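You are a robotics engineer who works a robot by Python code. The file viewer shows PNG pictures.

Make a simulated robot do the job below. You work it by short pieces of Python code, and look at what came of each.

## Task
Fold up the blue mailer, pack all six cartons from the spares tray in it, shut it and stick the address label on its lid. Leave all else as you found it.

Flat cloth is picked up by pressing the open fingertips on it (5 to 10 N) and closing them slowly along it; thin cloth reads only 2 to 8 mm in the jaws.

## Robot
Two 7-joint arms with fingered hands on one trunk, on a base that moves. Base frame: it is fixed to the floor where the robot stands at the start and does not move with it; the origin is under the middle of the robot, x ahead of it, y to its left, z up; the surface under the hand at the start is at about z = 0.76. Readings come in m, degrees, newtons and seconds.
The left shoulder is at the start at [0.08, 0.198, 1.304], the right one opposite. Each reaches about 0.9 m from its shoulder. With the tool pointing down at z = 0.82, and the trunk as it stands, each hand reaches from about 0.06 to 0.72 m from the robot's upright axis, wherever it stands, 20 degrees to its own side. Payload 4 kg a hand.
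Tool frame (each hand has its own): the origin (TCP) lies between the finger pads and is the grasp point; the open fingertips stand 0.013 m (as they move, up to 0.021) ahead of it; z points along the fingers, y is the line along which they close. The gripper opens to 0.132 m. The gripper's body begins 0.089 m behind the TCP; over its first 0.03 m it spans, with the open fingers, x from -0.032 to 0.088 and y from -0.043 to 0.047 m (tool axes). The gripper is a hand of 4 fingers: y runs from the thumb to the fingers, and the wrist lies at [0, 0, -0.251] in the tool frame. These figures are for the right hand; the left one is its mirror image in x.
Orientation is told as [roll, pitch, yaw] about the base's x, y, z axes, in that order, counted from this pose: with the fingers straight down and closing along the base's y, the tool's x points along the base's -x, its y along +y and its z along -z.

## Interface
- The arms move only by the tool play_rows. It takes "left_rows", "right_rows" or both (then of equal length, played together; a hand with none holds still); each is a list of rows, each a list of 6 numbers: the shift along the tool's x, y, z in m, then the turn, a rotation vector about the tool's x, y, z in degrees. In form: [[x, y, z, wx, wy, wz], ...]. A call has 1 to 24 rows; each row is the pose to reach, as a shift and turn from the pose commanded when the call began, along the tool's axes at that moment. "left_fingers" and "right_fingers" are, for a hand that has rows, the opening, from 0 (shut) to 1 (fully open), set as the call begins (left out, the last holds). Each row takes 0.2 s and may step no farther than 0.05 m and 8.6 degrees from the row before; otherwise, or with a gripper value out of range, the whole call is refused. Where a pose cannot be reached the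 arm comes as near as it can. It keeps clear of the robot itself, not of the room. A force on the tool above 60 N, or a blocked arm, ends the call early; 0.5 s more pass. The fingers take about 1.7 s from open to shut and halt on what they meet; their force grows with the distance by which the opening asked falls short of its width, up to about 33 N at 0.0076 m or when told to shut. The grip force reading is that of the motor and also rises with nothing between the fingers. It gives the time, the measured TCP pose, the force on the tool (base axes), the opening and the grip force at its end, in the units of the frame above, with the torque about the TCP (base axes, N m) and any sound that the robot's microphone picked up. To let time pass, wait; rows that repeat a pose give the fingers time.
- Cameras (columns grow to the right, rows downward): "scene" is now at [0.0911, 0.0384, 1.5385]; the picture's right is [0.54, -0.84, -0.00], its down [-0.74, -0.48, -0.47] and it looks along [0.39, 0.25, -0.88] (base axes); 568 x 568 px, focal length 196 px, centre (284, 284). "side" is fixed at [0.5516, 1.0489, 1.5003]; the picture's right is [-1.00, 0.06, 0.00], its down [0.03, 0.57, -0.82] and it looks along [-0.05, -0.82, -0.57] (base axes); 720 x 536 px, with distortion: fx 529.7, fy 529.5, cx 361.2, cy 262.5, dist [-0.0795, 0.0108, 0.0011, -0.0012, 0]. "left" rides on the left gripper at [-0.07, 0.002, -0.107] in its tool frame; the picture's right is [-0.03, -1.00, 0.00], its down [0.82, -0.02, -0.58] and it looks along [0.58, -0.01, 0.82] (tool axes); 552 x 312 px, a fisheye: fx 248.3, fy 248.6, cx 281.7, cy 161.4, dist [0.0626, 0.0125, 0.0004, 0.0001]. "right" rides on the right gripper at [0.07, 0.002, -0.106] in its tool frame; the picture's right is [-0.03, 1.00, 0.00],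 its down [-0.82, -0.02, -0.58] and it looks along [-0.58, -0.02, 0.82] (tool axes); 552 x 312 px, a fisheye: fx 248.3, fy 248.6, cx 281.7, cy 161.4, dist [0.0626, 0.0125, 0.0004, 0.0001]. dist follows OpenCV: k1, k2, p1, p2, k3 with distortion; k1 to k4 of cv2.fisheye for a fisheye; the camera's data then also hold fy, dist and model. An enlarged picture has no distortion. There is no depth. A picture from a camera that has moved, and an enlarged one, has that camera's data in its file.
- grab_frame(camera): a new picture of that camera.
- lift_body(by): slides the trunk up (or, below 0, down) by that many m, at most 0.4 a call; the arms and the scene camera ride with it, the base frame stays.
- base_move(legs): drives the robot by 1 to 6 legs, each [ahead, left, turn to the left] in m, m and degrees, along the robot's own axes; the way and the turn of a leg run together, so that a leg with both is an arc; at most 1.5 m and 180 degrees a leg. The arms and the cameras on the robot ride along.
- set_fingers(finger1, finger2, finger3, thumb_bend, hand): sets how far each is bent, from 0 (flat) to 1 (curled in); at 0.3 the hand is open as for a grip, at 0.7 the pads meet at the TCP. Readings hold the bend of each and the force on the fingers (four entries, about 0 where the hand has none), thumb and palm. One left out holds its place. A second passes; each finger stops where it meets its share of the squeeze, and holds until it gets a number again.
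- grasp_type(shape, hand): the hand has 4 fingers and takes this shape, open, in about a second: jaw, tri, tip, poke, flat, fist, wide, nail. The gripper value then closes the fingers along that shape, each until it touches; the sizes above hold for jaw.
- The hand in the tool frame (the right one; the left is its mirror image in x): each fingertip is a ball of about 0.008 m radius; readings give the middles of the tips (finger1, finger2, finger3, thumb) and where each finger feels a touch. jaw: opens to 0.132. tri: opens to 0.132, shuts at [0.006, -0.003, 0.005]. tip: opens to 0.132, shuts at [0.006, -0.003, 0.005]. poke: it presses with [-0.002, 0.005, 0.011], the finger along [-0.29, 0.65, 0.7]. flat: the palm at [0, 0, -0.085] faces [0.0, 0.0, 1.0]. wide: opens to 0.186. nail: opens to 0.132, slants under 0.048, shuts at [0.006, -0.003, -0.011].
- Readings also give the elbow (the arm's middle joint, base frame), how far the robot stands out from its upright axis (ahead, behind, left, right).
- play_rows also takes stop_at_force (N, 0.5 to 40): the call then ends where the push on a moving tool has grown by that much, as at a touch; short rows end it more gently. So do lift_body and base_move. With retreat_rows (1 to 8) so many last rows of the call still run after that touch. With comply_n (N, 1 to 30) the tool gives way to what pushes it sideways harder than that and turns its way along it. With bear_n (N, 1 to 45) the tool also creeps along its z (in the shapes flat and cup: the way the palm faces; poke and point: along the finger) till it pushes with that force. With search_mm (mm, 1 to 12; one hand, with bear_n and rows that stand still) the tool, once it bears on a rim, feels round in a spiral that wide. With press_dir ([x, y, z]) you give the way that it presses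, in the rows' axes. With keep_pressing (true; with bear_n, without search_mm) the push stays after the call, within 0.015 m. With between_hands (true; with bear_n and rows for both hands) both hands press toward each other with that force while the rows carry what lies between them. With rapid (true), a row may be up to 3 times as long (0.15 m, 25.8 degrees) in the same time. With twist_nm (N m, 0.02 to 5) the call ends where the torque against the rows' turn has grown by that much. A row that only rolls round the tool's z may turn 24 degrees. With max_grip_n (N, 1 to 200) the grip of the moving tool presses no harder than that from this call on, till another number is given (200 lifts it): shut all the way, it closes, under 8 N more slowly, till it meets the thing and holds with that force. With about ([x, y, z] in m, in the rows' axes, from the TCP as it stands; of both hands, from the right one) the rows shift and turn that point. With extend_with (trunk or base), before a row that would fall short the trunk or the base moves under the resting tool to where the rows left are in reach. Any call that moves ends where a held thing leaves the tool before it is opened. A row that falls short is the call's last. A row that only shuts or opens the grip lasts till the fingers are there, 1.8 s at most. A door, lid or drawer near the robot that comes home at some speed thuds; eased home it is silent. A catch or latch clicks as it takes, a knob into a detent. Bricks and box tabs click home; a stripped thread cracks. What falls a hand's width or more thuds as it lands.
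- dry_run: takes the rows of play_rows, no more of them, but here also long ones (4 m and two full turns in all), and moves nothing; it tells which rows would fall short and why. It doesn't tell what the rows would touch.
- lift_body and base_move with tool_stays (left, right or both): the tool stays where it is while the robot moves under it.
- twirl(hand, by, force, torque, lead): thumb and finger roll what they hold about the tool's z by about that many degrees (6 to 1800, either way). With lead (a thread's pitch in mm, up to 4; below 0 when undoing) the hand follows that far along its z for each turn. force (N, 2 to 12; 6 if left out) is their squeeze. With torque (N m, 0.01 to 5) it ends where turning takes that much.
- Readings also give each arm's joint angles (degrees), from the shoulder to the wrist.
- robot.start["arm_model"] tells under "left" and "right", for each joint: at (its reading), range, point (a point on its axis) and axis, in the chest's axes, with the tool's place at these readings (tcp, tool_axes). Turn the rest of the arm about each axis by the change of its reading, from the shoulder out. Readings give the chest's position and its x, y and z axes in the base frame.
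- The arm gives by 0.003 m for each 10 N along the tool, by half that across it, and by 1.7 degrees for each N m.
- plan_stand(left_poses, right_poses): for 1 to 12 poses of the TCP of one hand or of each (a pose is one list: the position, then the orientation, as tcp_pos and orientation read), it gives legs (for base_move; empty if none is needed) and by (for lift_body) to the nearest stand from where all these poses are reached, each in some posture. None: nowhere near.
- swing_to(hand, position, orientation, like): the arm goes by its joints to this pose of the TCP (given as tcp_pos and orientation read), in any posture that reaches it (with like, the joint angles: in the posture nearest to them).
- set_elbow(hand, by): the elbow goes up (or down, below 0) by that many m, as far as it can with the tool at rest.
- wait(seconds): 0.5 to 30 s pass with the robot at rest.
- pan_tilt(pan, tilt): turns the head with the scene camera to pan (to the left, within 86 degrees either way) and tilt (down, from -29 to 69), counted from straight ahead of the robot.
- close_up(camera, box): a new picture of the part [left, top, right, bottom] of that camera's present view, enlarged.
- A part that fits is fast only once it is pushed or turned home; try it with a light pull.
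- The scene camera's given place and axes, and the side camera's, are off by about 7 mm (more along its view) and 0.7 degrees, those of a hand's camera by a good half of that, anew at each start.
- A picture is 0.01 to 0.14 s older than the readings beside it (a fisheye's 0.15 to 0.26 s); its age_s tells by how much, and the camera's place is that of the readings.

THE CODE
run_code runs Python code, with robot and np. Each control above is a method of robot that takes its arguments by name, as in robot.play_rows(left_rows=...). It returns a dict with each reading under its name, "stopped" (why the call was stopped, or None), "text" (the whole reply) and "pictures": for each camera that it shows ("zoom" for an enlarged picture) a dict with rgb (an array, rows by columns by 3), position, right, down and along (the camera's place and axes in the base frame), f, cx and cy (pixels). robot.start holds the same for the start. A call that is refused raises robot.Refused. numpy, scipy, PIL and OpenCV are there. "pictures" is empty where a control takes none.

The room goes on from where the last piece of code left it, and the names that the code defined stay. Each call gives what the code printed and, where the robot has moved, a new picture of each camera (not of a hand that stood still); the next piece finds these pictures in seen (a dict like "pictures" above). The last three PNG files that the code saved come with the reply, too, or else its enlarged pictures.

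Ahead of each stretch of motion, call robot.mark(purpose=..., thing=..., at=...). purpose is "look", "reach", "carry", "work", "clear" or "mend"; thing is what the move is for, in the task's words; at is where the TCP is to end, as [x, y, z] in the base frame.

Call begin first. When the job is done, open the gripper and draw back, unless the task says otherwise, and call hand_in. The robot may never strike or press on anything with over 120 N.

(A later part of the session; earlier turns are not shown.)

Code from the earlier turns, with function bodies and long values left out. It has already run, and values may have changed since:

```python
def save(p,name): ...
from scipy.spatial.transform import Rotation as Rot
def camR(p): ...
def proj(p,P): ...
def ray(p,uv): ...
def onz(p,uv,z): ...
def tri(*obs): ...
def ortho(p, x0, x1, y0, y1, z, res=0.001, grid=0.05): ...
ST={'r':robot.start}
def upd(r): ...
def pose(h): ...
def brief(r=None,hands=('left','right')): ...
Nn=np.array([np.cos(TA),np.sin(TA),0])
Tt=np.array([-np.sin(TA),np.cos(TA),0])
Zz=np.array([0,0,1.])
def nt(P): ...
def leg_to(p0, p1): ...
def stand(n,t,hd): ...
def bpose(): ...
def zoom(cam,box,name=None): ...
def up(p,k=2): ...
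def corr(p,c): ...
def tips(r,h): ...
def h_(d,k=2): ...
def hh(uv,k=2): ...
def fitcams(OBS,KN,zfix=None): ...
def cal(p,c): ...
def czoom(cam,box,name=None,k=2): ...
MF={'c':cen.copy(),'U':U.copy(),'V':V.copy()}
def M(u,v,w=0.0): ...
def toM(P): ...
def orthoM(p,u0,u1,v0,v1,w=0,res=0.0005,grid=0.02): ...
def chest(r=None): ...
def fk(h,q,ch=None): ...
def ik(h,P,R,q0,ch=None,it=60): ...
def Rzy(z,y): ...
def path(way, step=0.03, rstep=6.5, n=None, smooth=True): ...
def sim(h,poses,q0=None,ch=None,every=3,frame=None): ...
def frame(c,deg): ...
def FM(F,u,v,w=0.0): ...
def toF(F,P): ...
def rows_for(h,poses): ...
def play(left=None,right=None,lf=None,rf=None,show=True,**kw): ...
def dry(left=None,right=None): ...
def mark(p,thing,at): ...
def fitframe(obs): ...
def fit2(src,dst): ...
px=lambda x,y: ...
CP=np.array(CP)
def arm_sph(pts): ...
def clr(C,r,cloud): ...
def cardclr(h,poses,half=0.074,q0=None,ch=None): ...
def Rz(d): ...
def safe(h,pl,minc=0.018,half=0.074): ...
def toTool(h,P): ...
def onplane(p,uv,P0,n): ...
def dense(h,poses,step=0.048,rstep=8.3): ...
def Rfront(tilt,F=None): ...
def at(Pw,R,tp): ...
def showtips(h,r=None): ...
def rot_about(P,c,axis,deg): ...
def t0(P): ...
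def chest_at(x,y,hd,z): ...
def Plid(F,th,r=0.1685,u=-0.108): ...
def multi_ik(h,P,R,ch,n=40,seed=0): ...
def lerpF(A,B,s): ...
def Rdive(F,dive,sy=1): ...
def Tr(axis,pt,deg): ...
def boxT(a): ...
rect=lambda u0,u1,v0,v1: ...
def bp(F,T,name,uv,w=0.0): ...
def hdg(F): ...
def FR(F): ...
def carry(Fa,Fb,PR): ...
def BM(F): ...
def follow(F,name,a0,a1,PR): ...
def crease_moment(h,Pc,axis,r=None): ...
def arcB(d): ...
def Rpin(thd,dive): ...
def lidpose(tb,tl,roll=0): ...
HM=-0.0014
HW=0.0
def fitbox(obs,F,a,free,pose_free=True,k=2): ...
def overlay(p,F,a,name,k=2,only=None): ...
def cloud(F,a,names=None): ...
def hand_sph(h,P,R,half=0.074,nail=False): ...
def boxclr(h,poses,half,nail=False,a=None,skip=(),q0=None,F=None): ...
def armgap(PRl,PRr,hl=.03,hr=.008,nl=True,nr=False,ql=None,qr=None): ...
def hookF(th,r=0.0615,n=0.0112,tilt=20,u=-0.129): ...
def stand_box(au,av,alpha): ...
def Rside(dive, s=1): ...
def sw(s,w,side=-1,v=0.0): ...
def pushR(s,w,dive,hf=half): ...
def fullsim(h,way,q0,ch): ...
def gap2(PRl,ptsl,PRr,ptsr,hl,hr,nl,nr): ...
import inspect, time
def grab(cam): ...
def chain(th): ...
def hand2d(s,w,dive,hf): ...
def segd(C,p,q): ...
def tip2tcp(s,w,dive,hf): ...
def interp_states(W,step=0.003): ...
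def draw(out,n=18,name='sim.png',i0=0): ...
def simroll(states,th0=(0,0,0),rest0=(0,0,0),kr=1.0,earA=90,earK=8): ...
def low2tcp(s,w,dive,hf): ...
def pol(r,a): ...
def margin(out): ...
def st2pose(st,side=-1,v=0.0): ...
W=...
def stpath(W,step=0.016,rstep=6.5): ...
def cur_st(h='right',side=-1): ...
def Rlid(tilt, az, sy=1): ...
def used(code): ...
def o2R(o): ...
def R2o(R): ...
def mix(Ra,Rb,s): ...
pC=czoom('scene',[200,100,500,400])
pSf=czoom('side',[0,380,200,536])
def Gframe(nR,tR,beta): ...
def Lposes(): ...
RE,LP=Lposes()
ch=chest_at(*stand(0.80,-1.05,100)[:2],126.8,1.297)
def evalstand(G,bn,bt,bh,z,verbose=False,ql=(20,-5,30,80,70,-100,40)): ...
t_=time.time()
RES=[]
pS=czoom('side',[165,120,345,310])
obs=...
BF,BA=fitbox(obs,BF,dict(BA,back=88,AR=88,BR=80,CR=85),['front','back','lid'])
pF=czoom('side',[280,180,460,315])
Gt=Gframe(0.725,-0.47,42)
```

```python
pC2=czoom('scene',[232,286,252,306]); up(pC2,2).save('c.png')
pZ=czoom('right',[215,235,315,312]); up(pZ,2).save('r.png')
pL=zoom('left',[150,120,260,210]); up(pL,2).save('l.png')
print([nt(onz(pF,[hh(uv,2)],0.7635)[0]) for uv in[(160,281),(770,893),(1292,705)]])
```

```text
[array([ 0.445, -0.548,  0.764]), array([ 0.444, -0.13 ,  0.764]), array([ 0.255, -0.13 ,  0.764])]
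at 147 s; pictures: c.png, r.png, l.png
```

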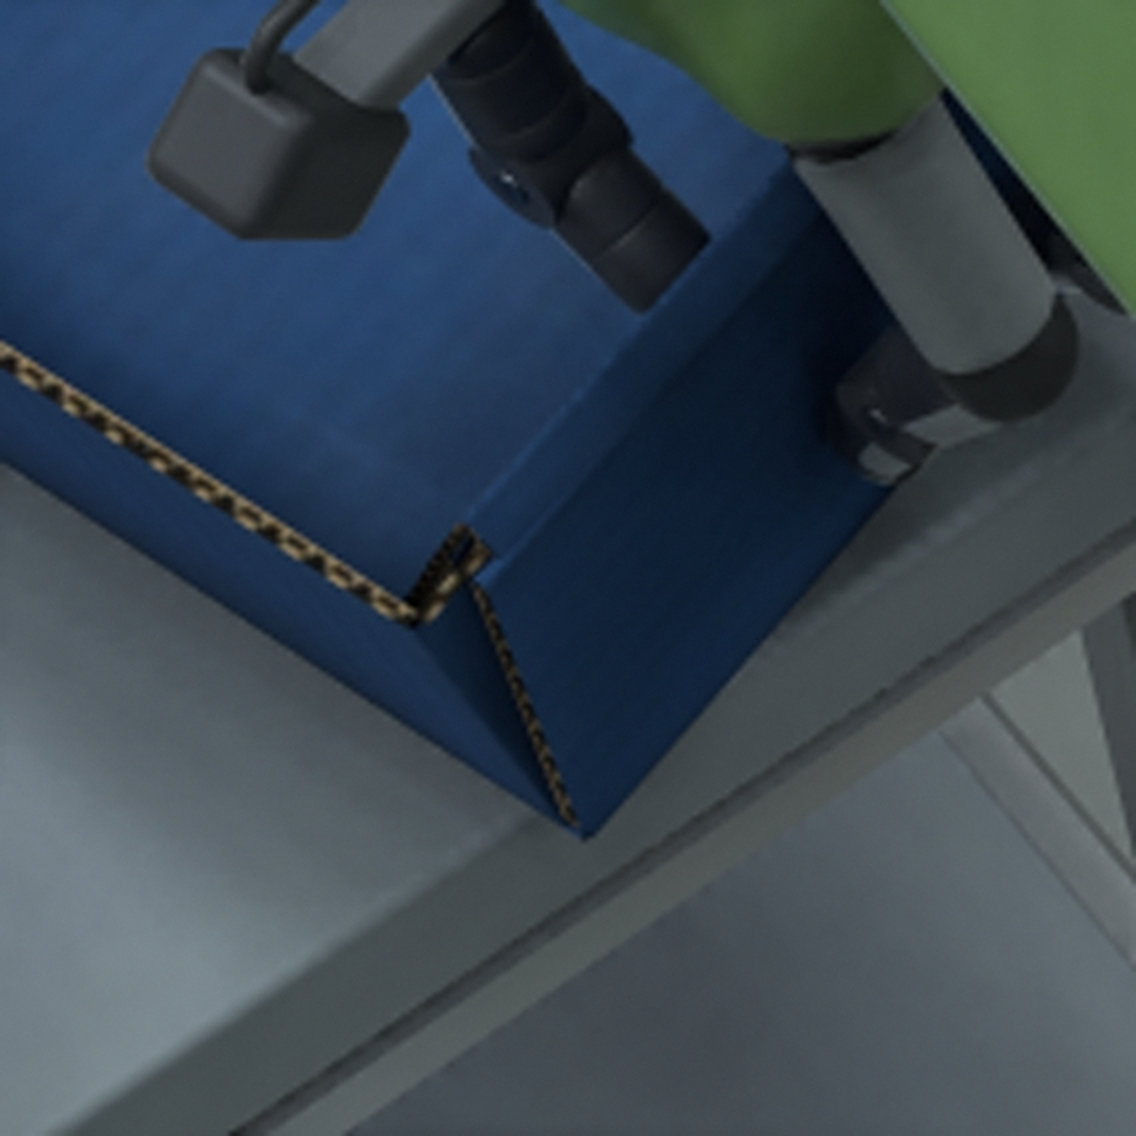

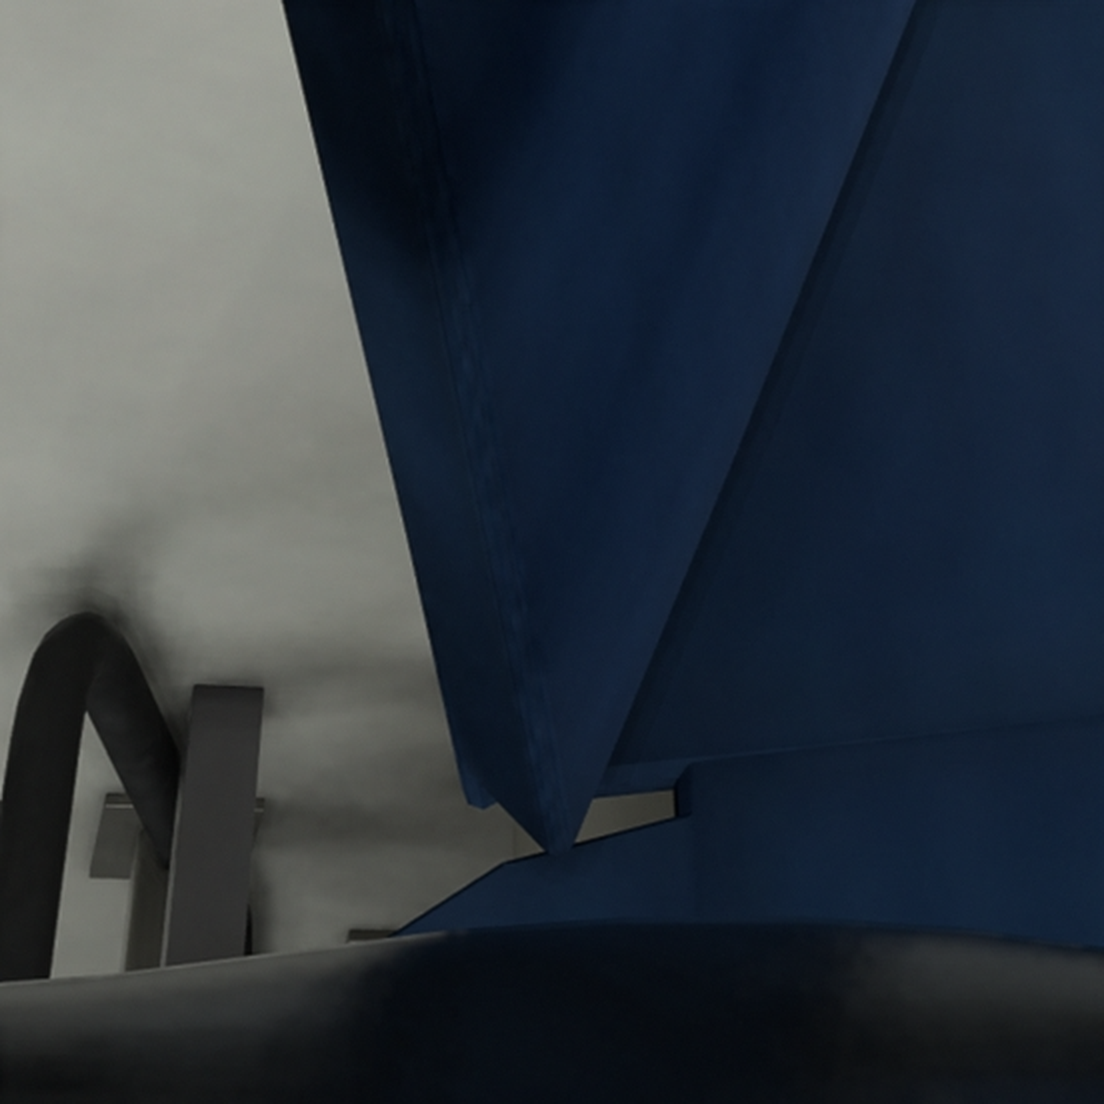

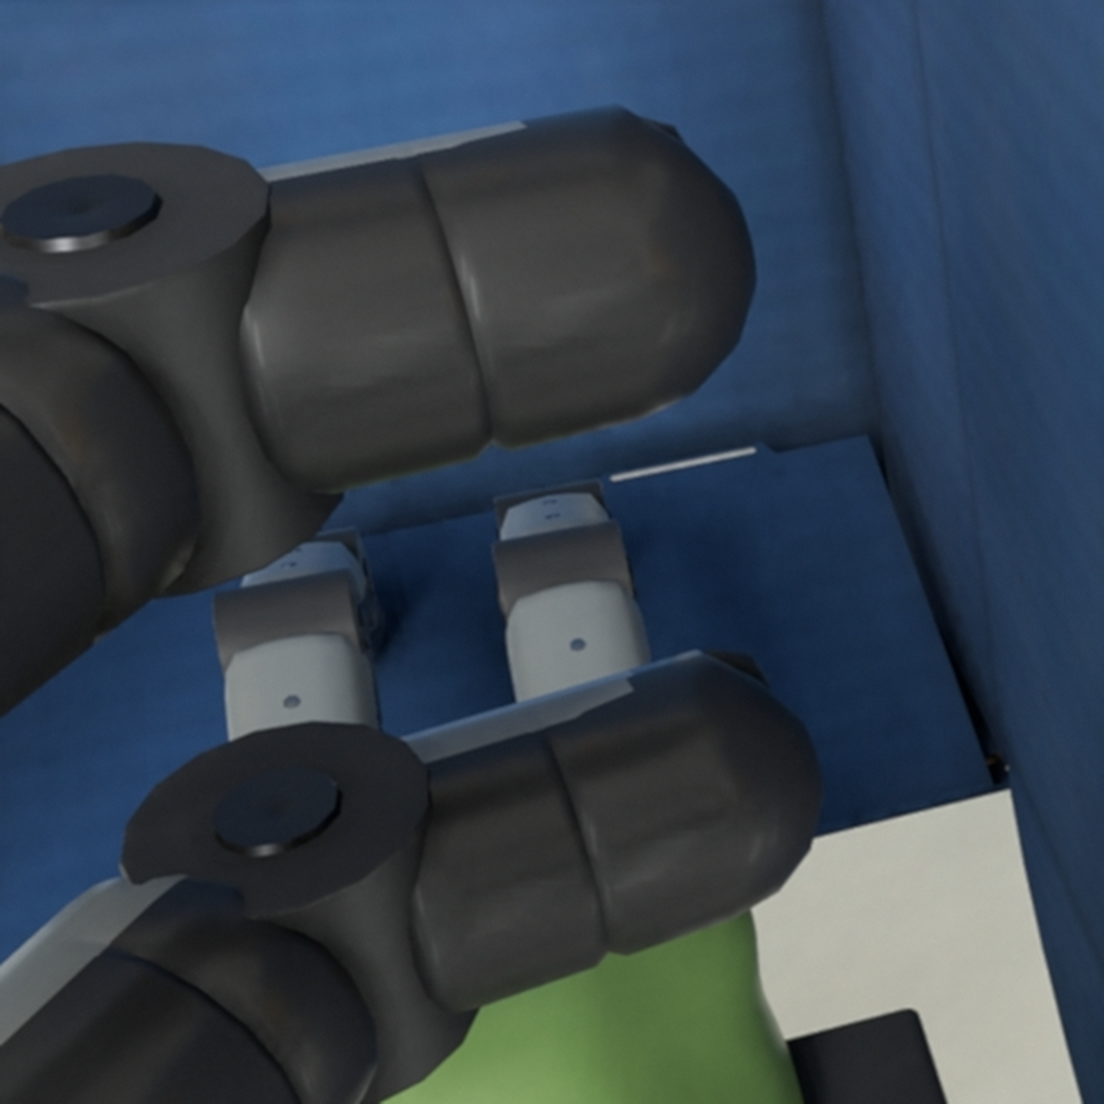

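```python
hf=0.031
W3=[cur_st(),low2tcp(-0.0125,0.040,76,hf),low2tcp(-0.0135,0.052,58,hf),low2tcp(-0.0168,0.054,30,hf)]
pr=[st2pose(s,v=0.002) for s in stpath(W3,0.012,6.5)]; print(len(pr),np.round(W3,4))
o=sim('right',pr,every=3); print([float(round(gap2(pose('left'),fk('left',ST['r']['left_joint angles'])[2],w_,x[2],0.033,0.032,True,False),3)) for w_,x in zip(pr,o)])
mark('mend','spine of the right side wall (crease it flat)',pr[-1][0])
r=play(right=pr,rf=0.25); showtips('right'); print(r['right_fingertips'])
pS=czoom('side',[165,120,345,310]); overlay(pS,BF,dict(BA,AR=83,BR=25,CR=80),'s.png'); pR=grab('right'); up(pR,2).save('r.png'); pC=czoom('scene',[215,262,275,322],'c.png')
```

```text
9 [[ 2.05000e-02  3.55000e-02  8.51026e+01  3.10000e-02]
 [ 1.64000e-02  5.24000e-02  7.60000e+01  3.10000e-02]
 [ 1.01000e-02  7.27000e-02  5.80000e+01  3.10000e-02]
 [-5.60000e-03  8.33000e-02  3.00000e+01  3.10000e-02]]
0 q [-34  31  30  27  32 -93   5] err 0.000 tcp [-0.107  0.002  0.047] wrist [-0.155  0.002  0.294] elbow [-0.435 -0.116  0.341]
3 q [-30   7  43  47  38 -84  -4] err 0.000 tcp [-0.114  0.002  0.071] wrist [-0.237  0.002  0.29 ] elbow [-0.511 -0.135  0.288]
6 q [-25  -6  42  60  45 -66 -20] err 0.000 tcp [-0.123  0.002  0.081] wrist [-0.309  0.002  0.25 ] elbow [-0.572 -0.156  0.252]
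8 q [-22 -10  36  66  57 -53 -38] err 0.000 tcp [-0.131  0.002  0.083] wrist [-0.348  0.002  0.209] elbow [-0.602 -0.169  0.234]
[0.097, 0.12, 0.133, 0.148, 0.16, 0.166, 0.172, 0.179, 0.186]
t 149.4 stopped: None | base [0.8883, -0.8125, 77.5] chest z 1.2984
  left [0.8042, -0.0726, 1.0262] [-21.2, -3.7, 132.3] F [-0.1, 0.0, 0.7] open 0.05 grip 0.0 ff [0.0, 0.0, 0.2, 0.1, 0.0, 0.0] elbow [0.7272, -0.4327, 1.156] q [9.0, 30.3, 47.8, 39.2, 149.6, 122.8, -83.4]
  right [0.8836, -0.2446, 0.8446] [59.4, 0.2, 43.4] F [0.4, -0.6, -1.2] open 0.0435 grip 0.1 ff [0.0, 0.0, 0.2, 0.0, 0.2, 0.0] elbow [1.083, -0.708, 0.9975] q [-22.6, -11.2, 37.2, 66.3, 55.7, -53.5, -36.1]
  TEXT: right joints allow a turn about the tool's z of: [240.0, -140.0] | stops so far: 2
  tips [[-0.1235, -0.0172, 0.095], [-0.1208, 0.0188, 0.0933], [-0.1469, 0.0185, 0.0501], [-0.1465, -0.0186, 0.0495]] F(uvw) [-0.7 -0.1 -1.2] ff [0.0, 0.0, 0.2, 0.0, 0.2, 0.0]
[[0.0178, 0.0174, 0.0022], [-0.0182, 0.0174, 0.0054], [-0.0181, -0.0331, 0.0049], [0.019, -0.0335, 0.0056]]
at 149 s; pictures: scene, right, side, s.png, r.png, c.png
```

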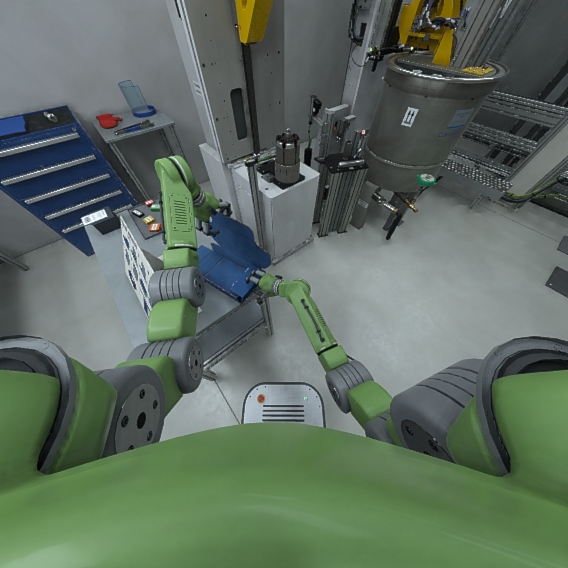

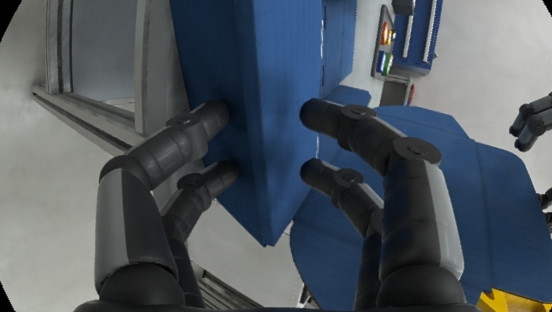

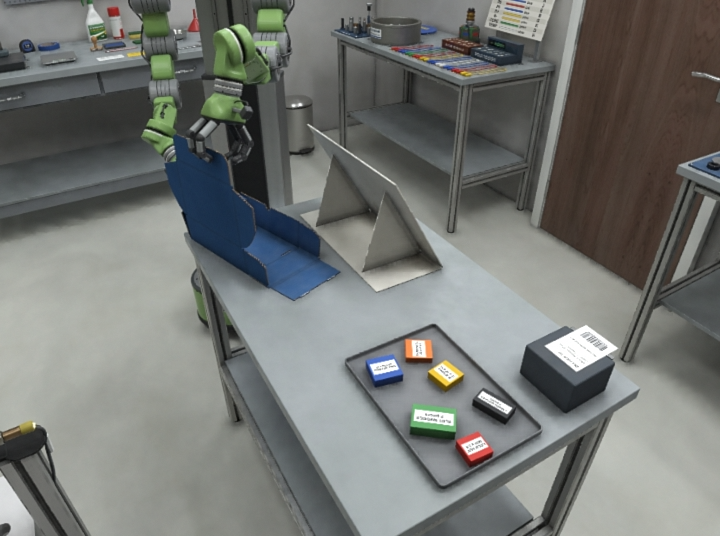

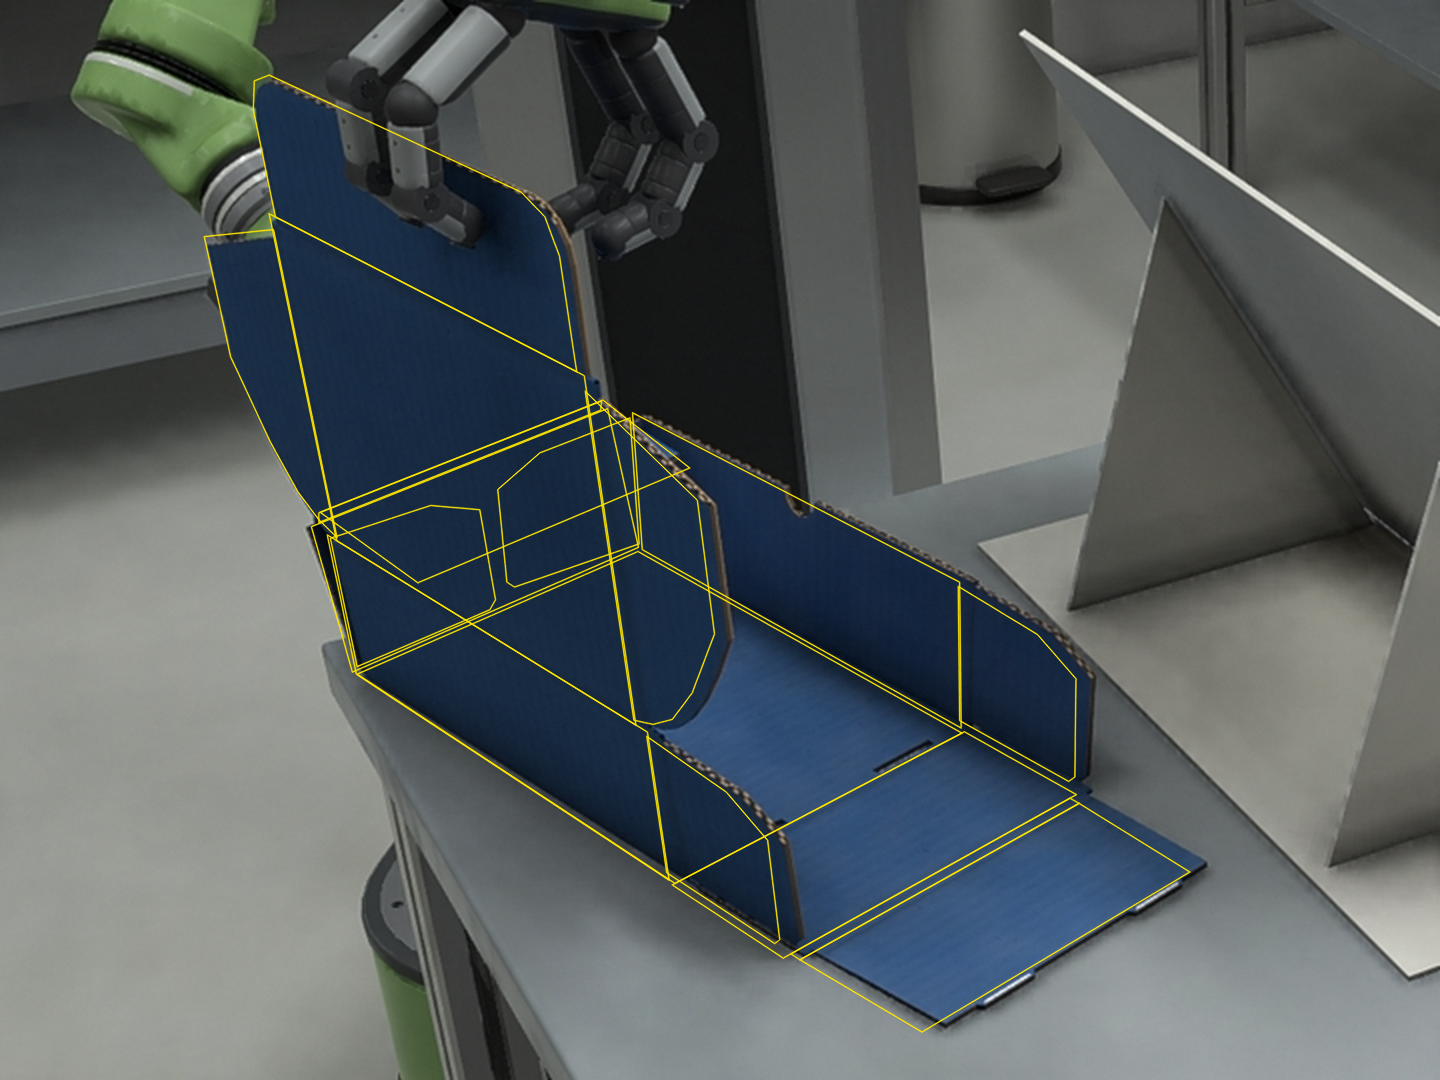

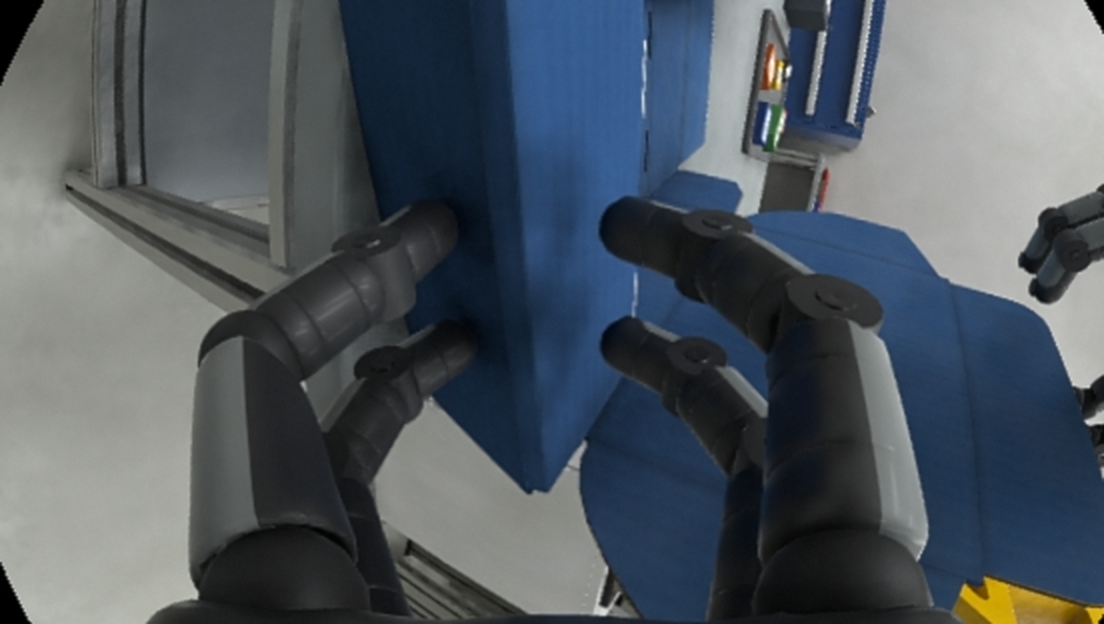

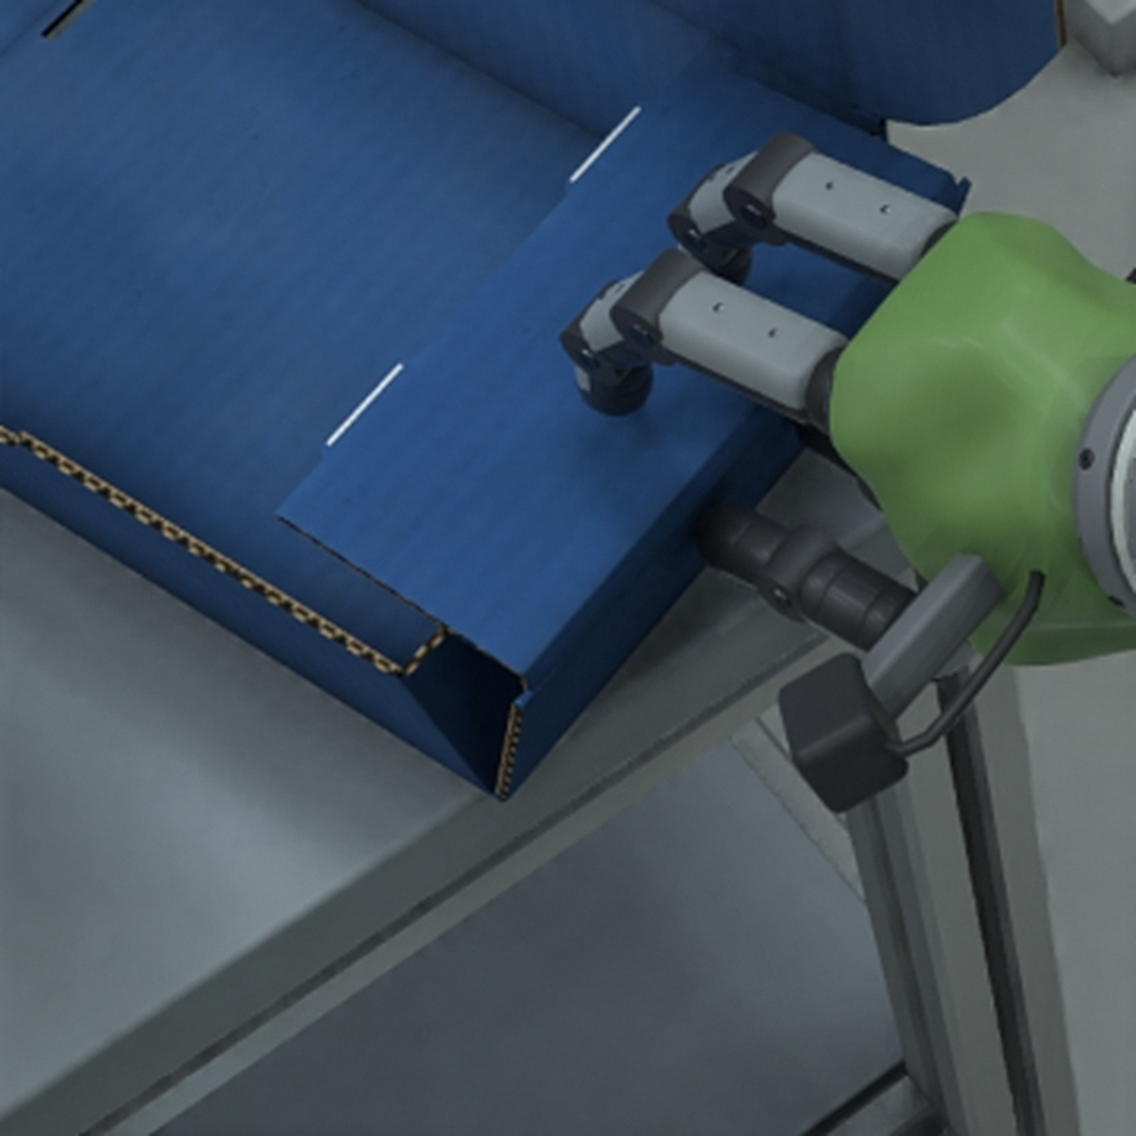

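```python
print(HM,HW)
pZ=czoom('right',[215,190,315,270]); up(pZ,2).save('z0.png')
obs=[(pS,(944,1024),'CL',(0.2806,0.0757)),(pS,(1207,864),'CL',(0.2806,-0.0757)),(pS,(1093,677),'eFL',(0.2,-0.139)),(pS,(787,840),'eBL',(0.2,0.139)),(pS,(207,242),'dR',(-0.181,0.287)),(pS,(902,756),'base',(0.1192,-0.0431),0.0),(pS,(712,503),'dL',(0.181,0.287)),
(pC,(278,515),'CR',(-0.2806,-0.0757)),(pC,(524,681),'CR',(-0.207,-0.079)),(pC,(517,706),'AR',(-0.201,-0.083)),(pC,(503,798),'AR',(-0.125,-0.083)),(pC,(966,182),'AR',(-0.201,0.083)),(pC,(403,672),'front',(-0.123,-0.157)),
(pR,(531,491),'AR',(-0.201,0.083)),(pR,(546,490),'CR',(-0.207,0.079)),(pS,(309,526),'AR',(-0.201,0.083))]
F2,A2=fitbox(obs,BF,dict(BA,AR=73,BR=25,CR=80),['front','back','lid','AR','BR','CR'])
overlay(pZ,F2,A2,'z.png'); overlay(pC,F2,A2,'c.png')
T_=boxT(A2); print('C hinge',[toF(F2,bp(F2,T_,'CR',(-0.207,v_),HM)).round(4) for v_ in(-0.018,0.018)] if 'toF' in globals() else '')
print('tips',np.round([toF(F2,t_) for t_ in tips(ST['r'],'right')],4))
```

```text
-0.0014 0.0
centre(M0) [-0.1693  0.0169] hdg 134.2 {'front': np.float64(84.5), 'back': np.float64(89.2), 'lid': np.float64(0.2), 'AR': np.float64(73.3), 'BR': np.float64(-5.9), 'CR': np.float64(115.1)} res mm [1.8 1.3 1.2 0.4 0.7 1.2 0.5 0.3 0.4 0.3 2.2 0.6 0.5 1.4 2.7 0.7]
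C hinge [array([-0.149 , -0.018 ,  0.0797]), array([-0.149 ,  0.018 ,  0.0797])]
tips [[-0.1276 -0.0143  0.095 ]
 [-0.1254  0.0217  0.0933]
 [-0.1515  0.0211  0.0501]
 [-0.1506 -0.016   0.0495]]
at 149 s; pictures: z0.png, z.png, c.png
```

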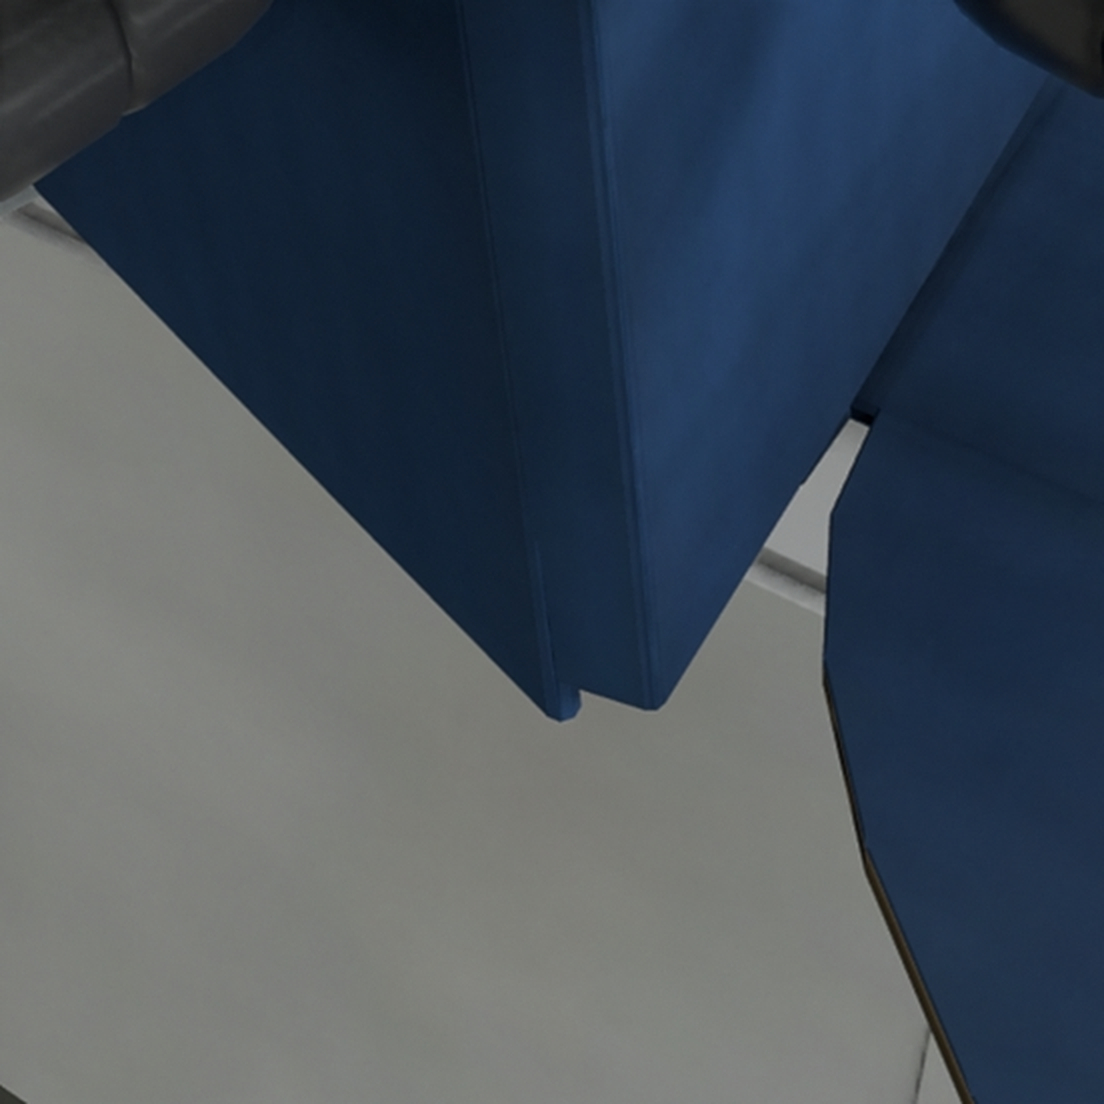

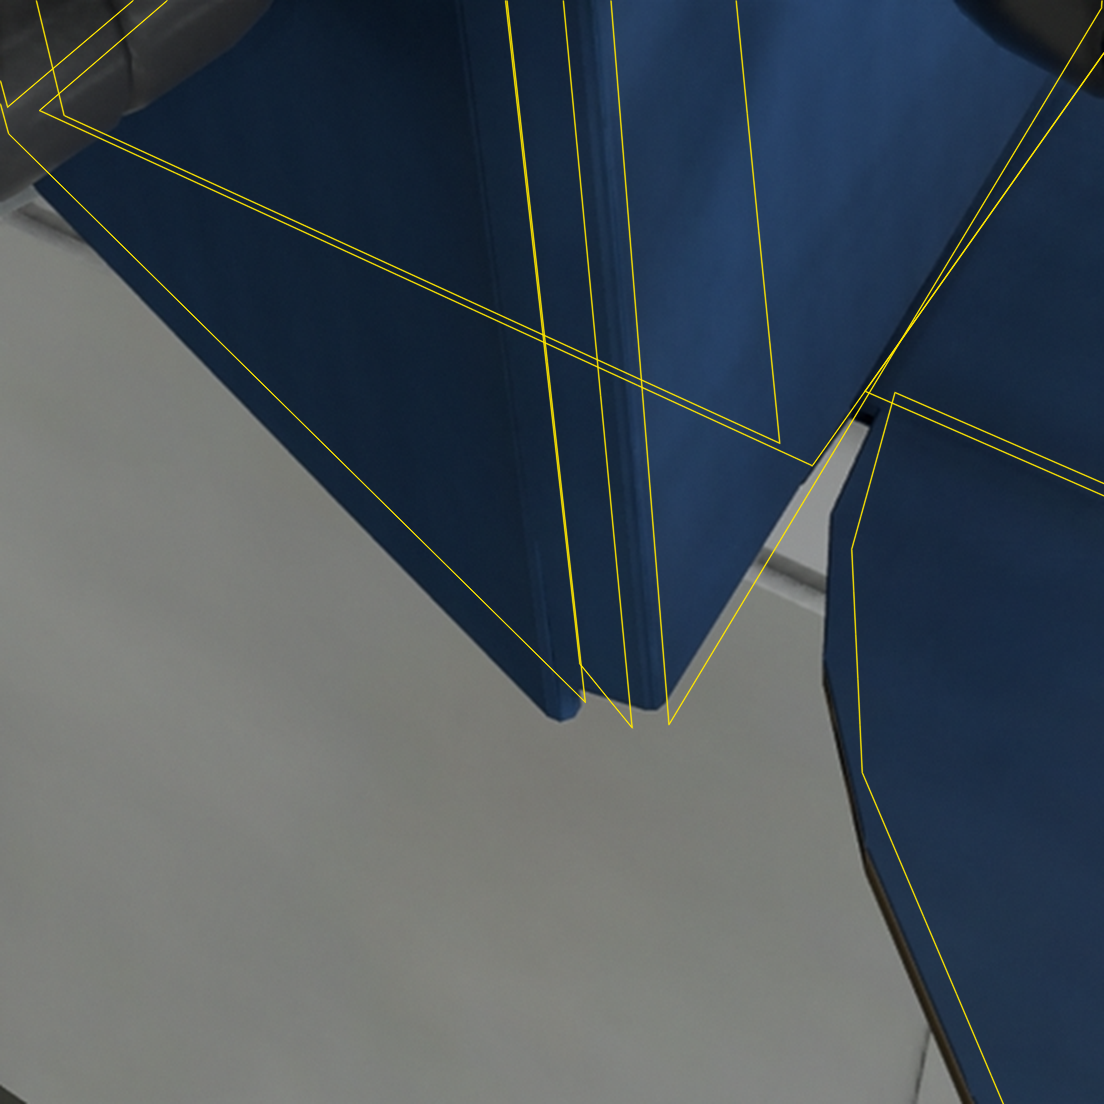

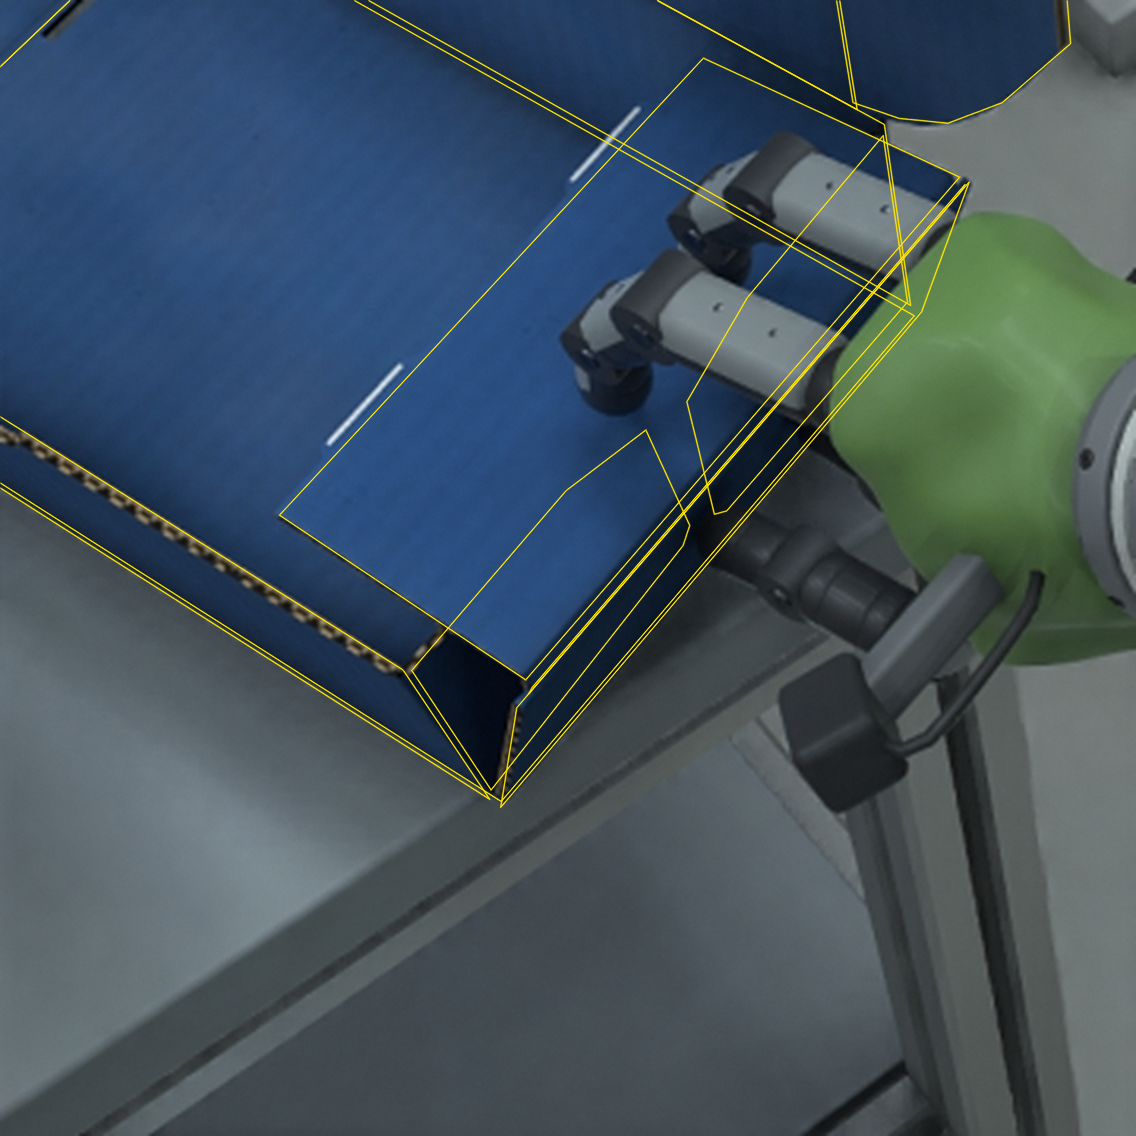

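```python
BF=F2; BA=dict(A2,BR=30,CR=80); MF.update(BF)
def onv(p,uv,v): 
    d=ray(p,[hh(uv,2)])[0]; o=np.array(p['position']); t=(v-(o-MF['c'])@MF['V'])/(d@MF['V']); return toM(o+d*t)
aC=onv(pZ,(652,698),0.079); aB=onv(pZ,(564,703),0.083); print('C',aC.round(4),'B',aB.round(4))
print('scene C front',onv(pC,(524,681),-0.079).round(4),'scene back',onv(pC,(955,183),0.079).round(4))
pZ2=czoom('right',[200,0,300,80]); up(pZ2,2).save('z0.png')
tp=np.array(ST['r']['right_fingertips']); showtips('right')
```

```text
C [-0.1479  0.079   0.0778] B [-0.1489  0.083   0.0713]
scene C front [-0.1484 -0.079   0.0785] scene back [-0.1475  0.079   0.0761]
  tips [[-0.1276, -0.0143, 0.095], [-0.1254, 0.0217, 0.0933], [-0.1515, 0.0211, 0.0501], [-0.1506, -0.016, 0.0495]] F(uvw) [-0.7 -0.1 -1.2] ff [0.0, 0.0, 0.2, 0.0, 0.2, 0.0]
at 149 s; pictures: z0.png
```

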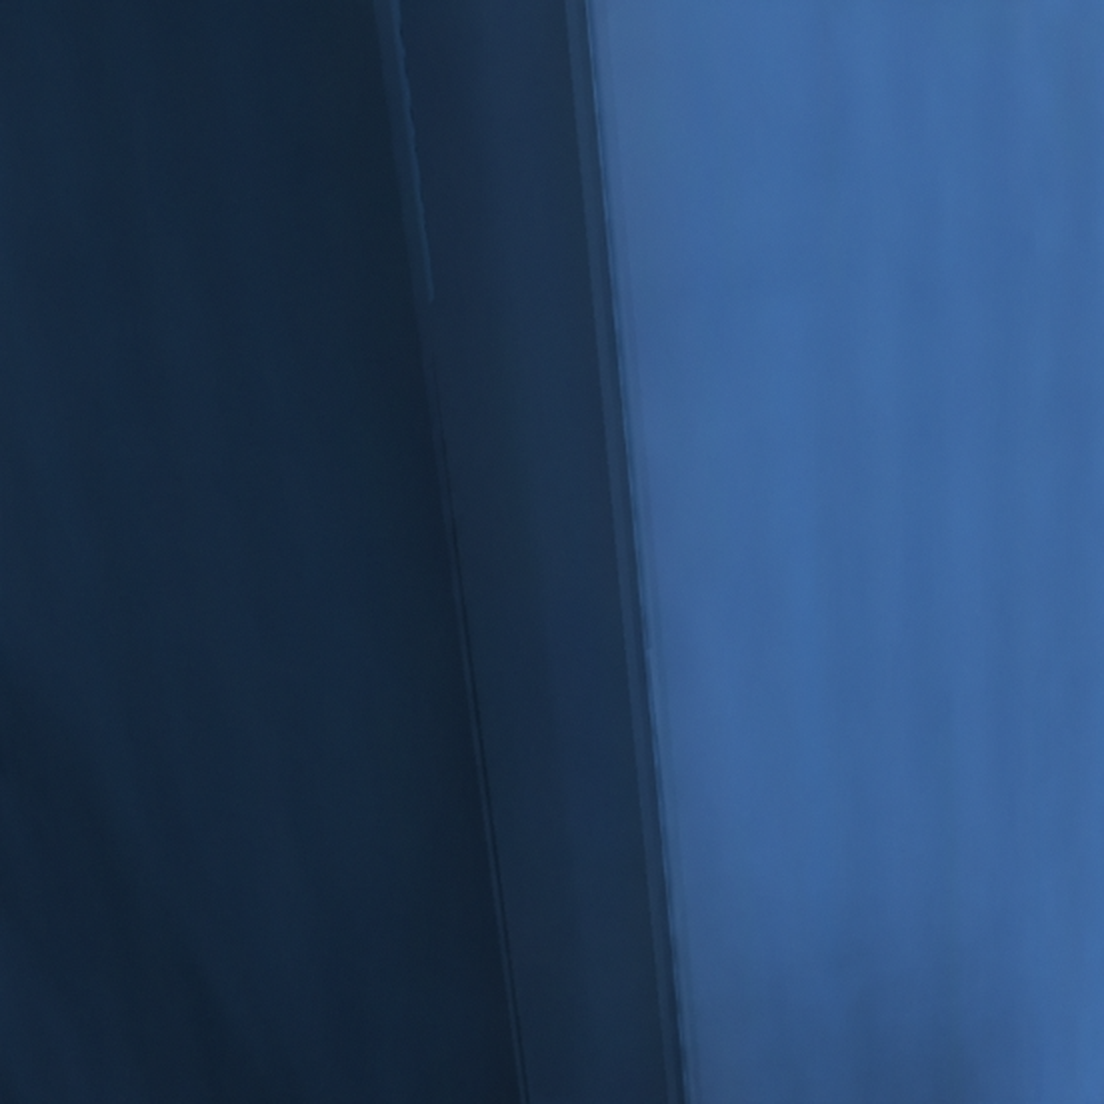

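```python
tin=tp[:2].mean(0)*[0,1,1]; tout=tp[2:].mean(0)*[0,1,1]
def Rs2(dive,yaw=0): return Rz(yaw)@Rside(dive)
for yw in(-2.5,2.5):
    R_=Rs2(2,yw); P_=M(-0.1465,0.002,0.0895)-R_@tin; print(yw,np.round(toM(P_+tp@R_.T),4).tolist())
yw=-2.5 if abs(np.diff(toM(tp[:2]@Rs2(2,-2.5).T)[:,0]))[0]<abs(np.diff(toM(tp[:2]@Rs2(2,2.5).T)[:,0]))[0] else 2.5
pr=[at(M(-0.1512+(0.0498-w_)*0.33,0.002,w_),Rs2(d_,y_),tout) for w_,d_,y_ in zip(np.linspace(0.0498,0.039,6)[1:],np.linspace(30.6,2,6)[1:],np.linspace(0,yw,6)[1:])]
for P_,R_ in pr: print(np.round(toM(P_+R_@tin),4))
o=sim('right',pr,every=2); dry(right=pr)
```

```text
-2.5 [[-0.1473, -0.0159, 0.0896], [-0.1457, 0.0203, 0.0894], [-0.148, 0.0201, 0.039], [-0.1456, -0.017, 0.0386]]
2.5 [[-0.1489, -0.0157, 0.0896], [-0.1441, 0.0201, 0.0894], [-0.1464, 0.0201, 0.039], [-0.1473, -0.017, 0.0386]]
[-0.1305  0.0022  0.0942]
[-0.1345  0.0023  0.0938]
[-0.1387  0.0023  0.093 ]
[-0.143   0.0022  0.0916]
[-0.1473  0.002   0.0897]
0 q [-21 -11  33  67  65 -48 -48] err 0.000 tcp [-0.141  0.002  0.08 ] wrist [-0.369  0.     0.186] elbow [-0.616 -0.178  0.227]
2 q [-20  -8  21  69  89 -41 -74] err 0.000 tcp [-0.146  0.002  0.077] wrist [-0.391 -0.004  0.135] elbow [-0.627 -0.184  0.213]
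4 q [ -19    0    8   66  121  -44 -104] err 0.000 tcp [-0.152  0.002  0.072] wrist [-0.403 -0.009  0.081] elbow [-0.625 -0.181  0.205]
every row is in reach
right fingertips at the last pose, as now bent (base frame): [[0.875, -0.262, 0.853], [0.9, -0.237, 0.854], [0.902, -0.238, 0.803], [0.874, -0.263, 0.802]]
at 149 s; pictures: scene, side
```

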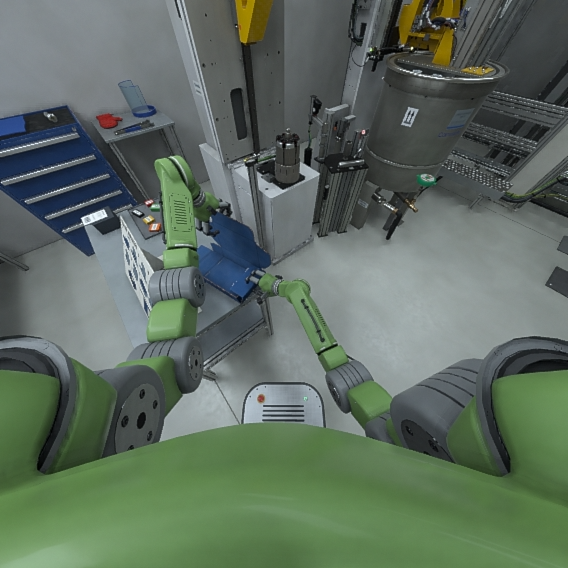

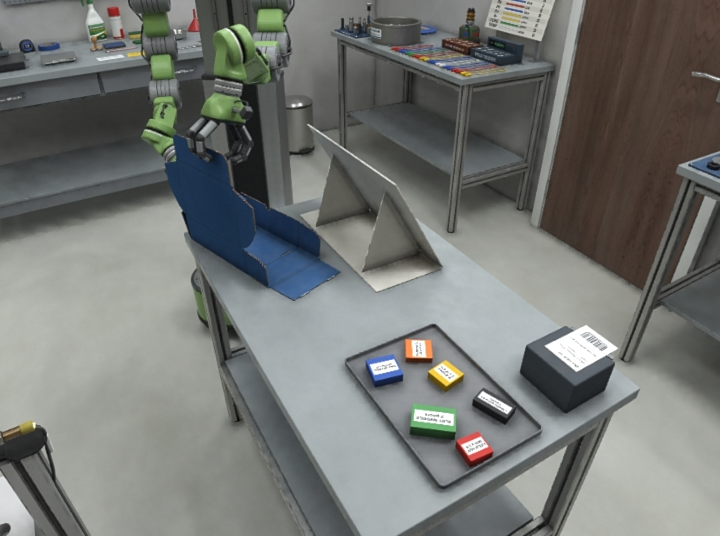

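```python
pr=[at(M(-0.1514+(0.0498-w_)*0.33,0.002,w_),Rs2(d_,y_),tout) for w_,d_,y_ in zip(np.linspace(0.0498,0.0395,7)[1:],np.linspace(30.6,4,7)[1:],np.linspace(0,-2.5,7)[1:])]
mark('mend','spine of the right side wall (crease it flat)',pr[-1][0])
r=play(right=pr); showtips('right')
pZ=czoom('right',[215,170,335,270]); up(pZ,2).save('z0.png'); pC=czoom('scene',[215,262,275,322],'c.png')
```

```text
t 151.0 stopped: None | base [0.8883, -0.8125, 77.5] chest z 1.2984
  left [0.8042, -0.0724, 1.0261] [-21.2, -3.7, 132.3] F [0.2, 0.6, 0.8] open 0.05 grip 0.0 ff [0.0, 0.0, 0.0, 0.1, 0.0, 0.1] elbow [0.7272, -0.4327, 1.156] q [9.0, 30.4, 47.8, 39.2, 149.6, 122.8, -83.4]
  right [0.8912, -0.2513, 0.8363] [85.9, -0.4, 41.5] F [0.1, -0.2, -0.2] open 0.0385 grip 0.1 ff [0.1, 0.1, 0.0, 0.0, 0.4, 0.1] elbow [1.0885, -0.7236, 0.9698] q [-19.6, -2.1, 9.8, 67.5, 114.8, -41.6, -99.5]
  TEXT: right joints allow a turn about the tool's z of: [290.0, -70.0] | stops so far: 2
  tips [[-0.1445, -0.0137, 0.0899], [-0.143, 0.0224, 0.0899], [-0.1465, 0.0232, 0.0442], [-0.1436, -0.0145, 0.0423]] F(uvw) [-0.2 -0.1 -0.2] ff [0.1, 0.1, 0.0, 0.0, 0.4, 0.1]
at 152 s; pictures: scene, right, side, z0.png, c.png
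```

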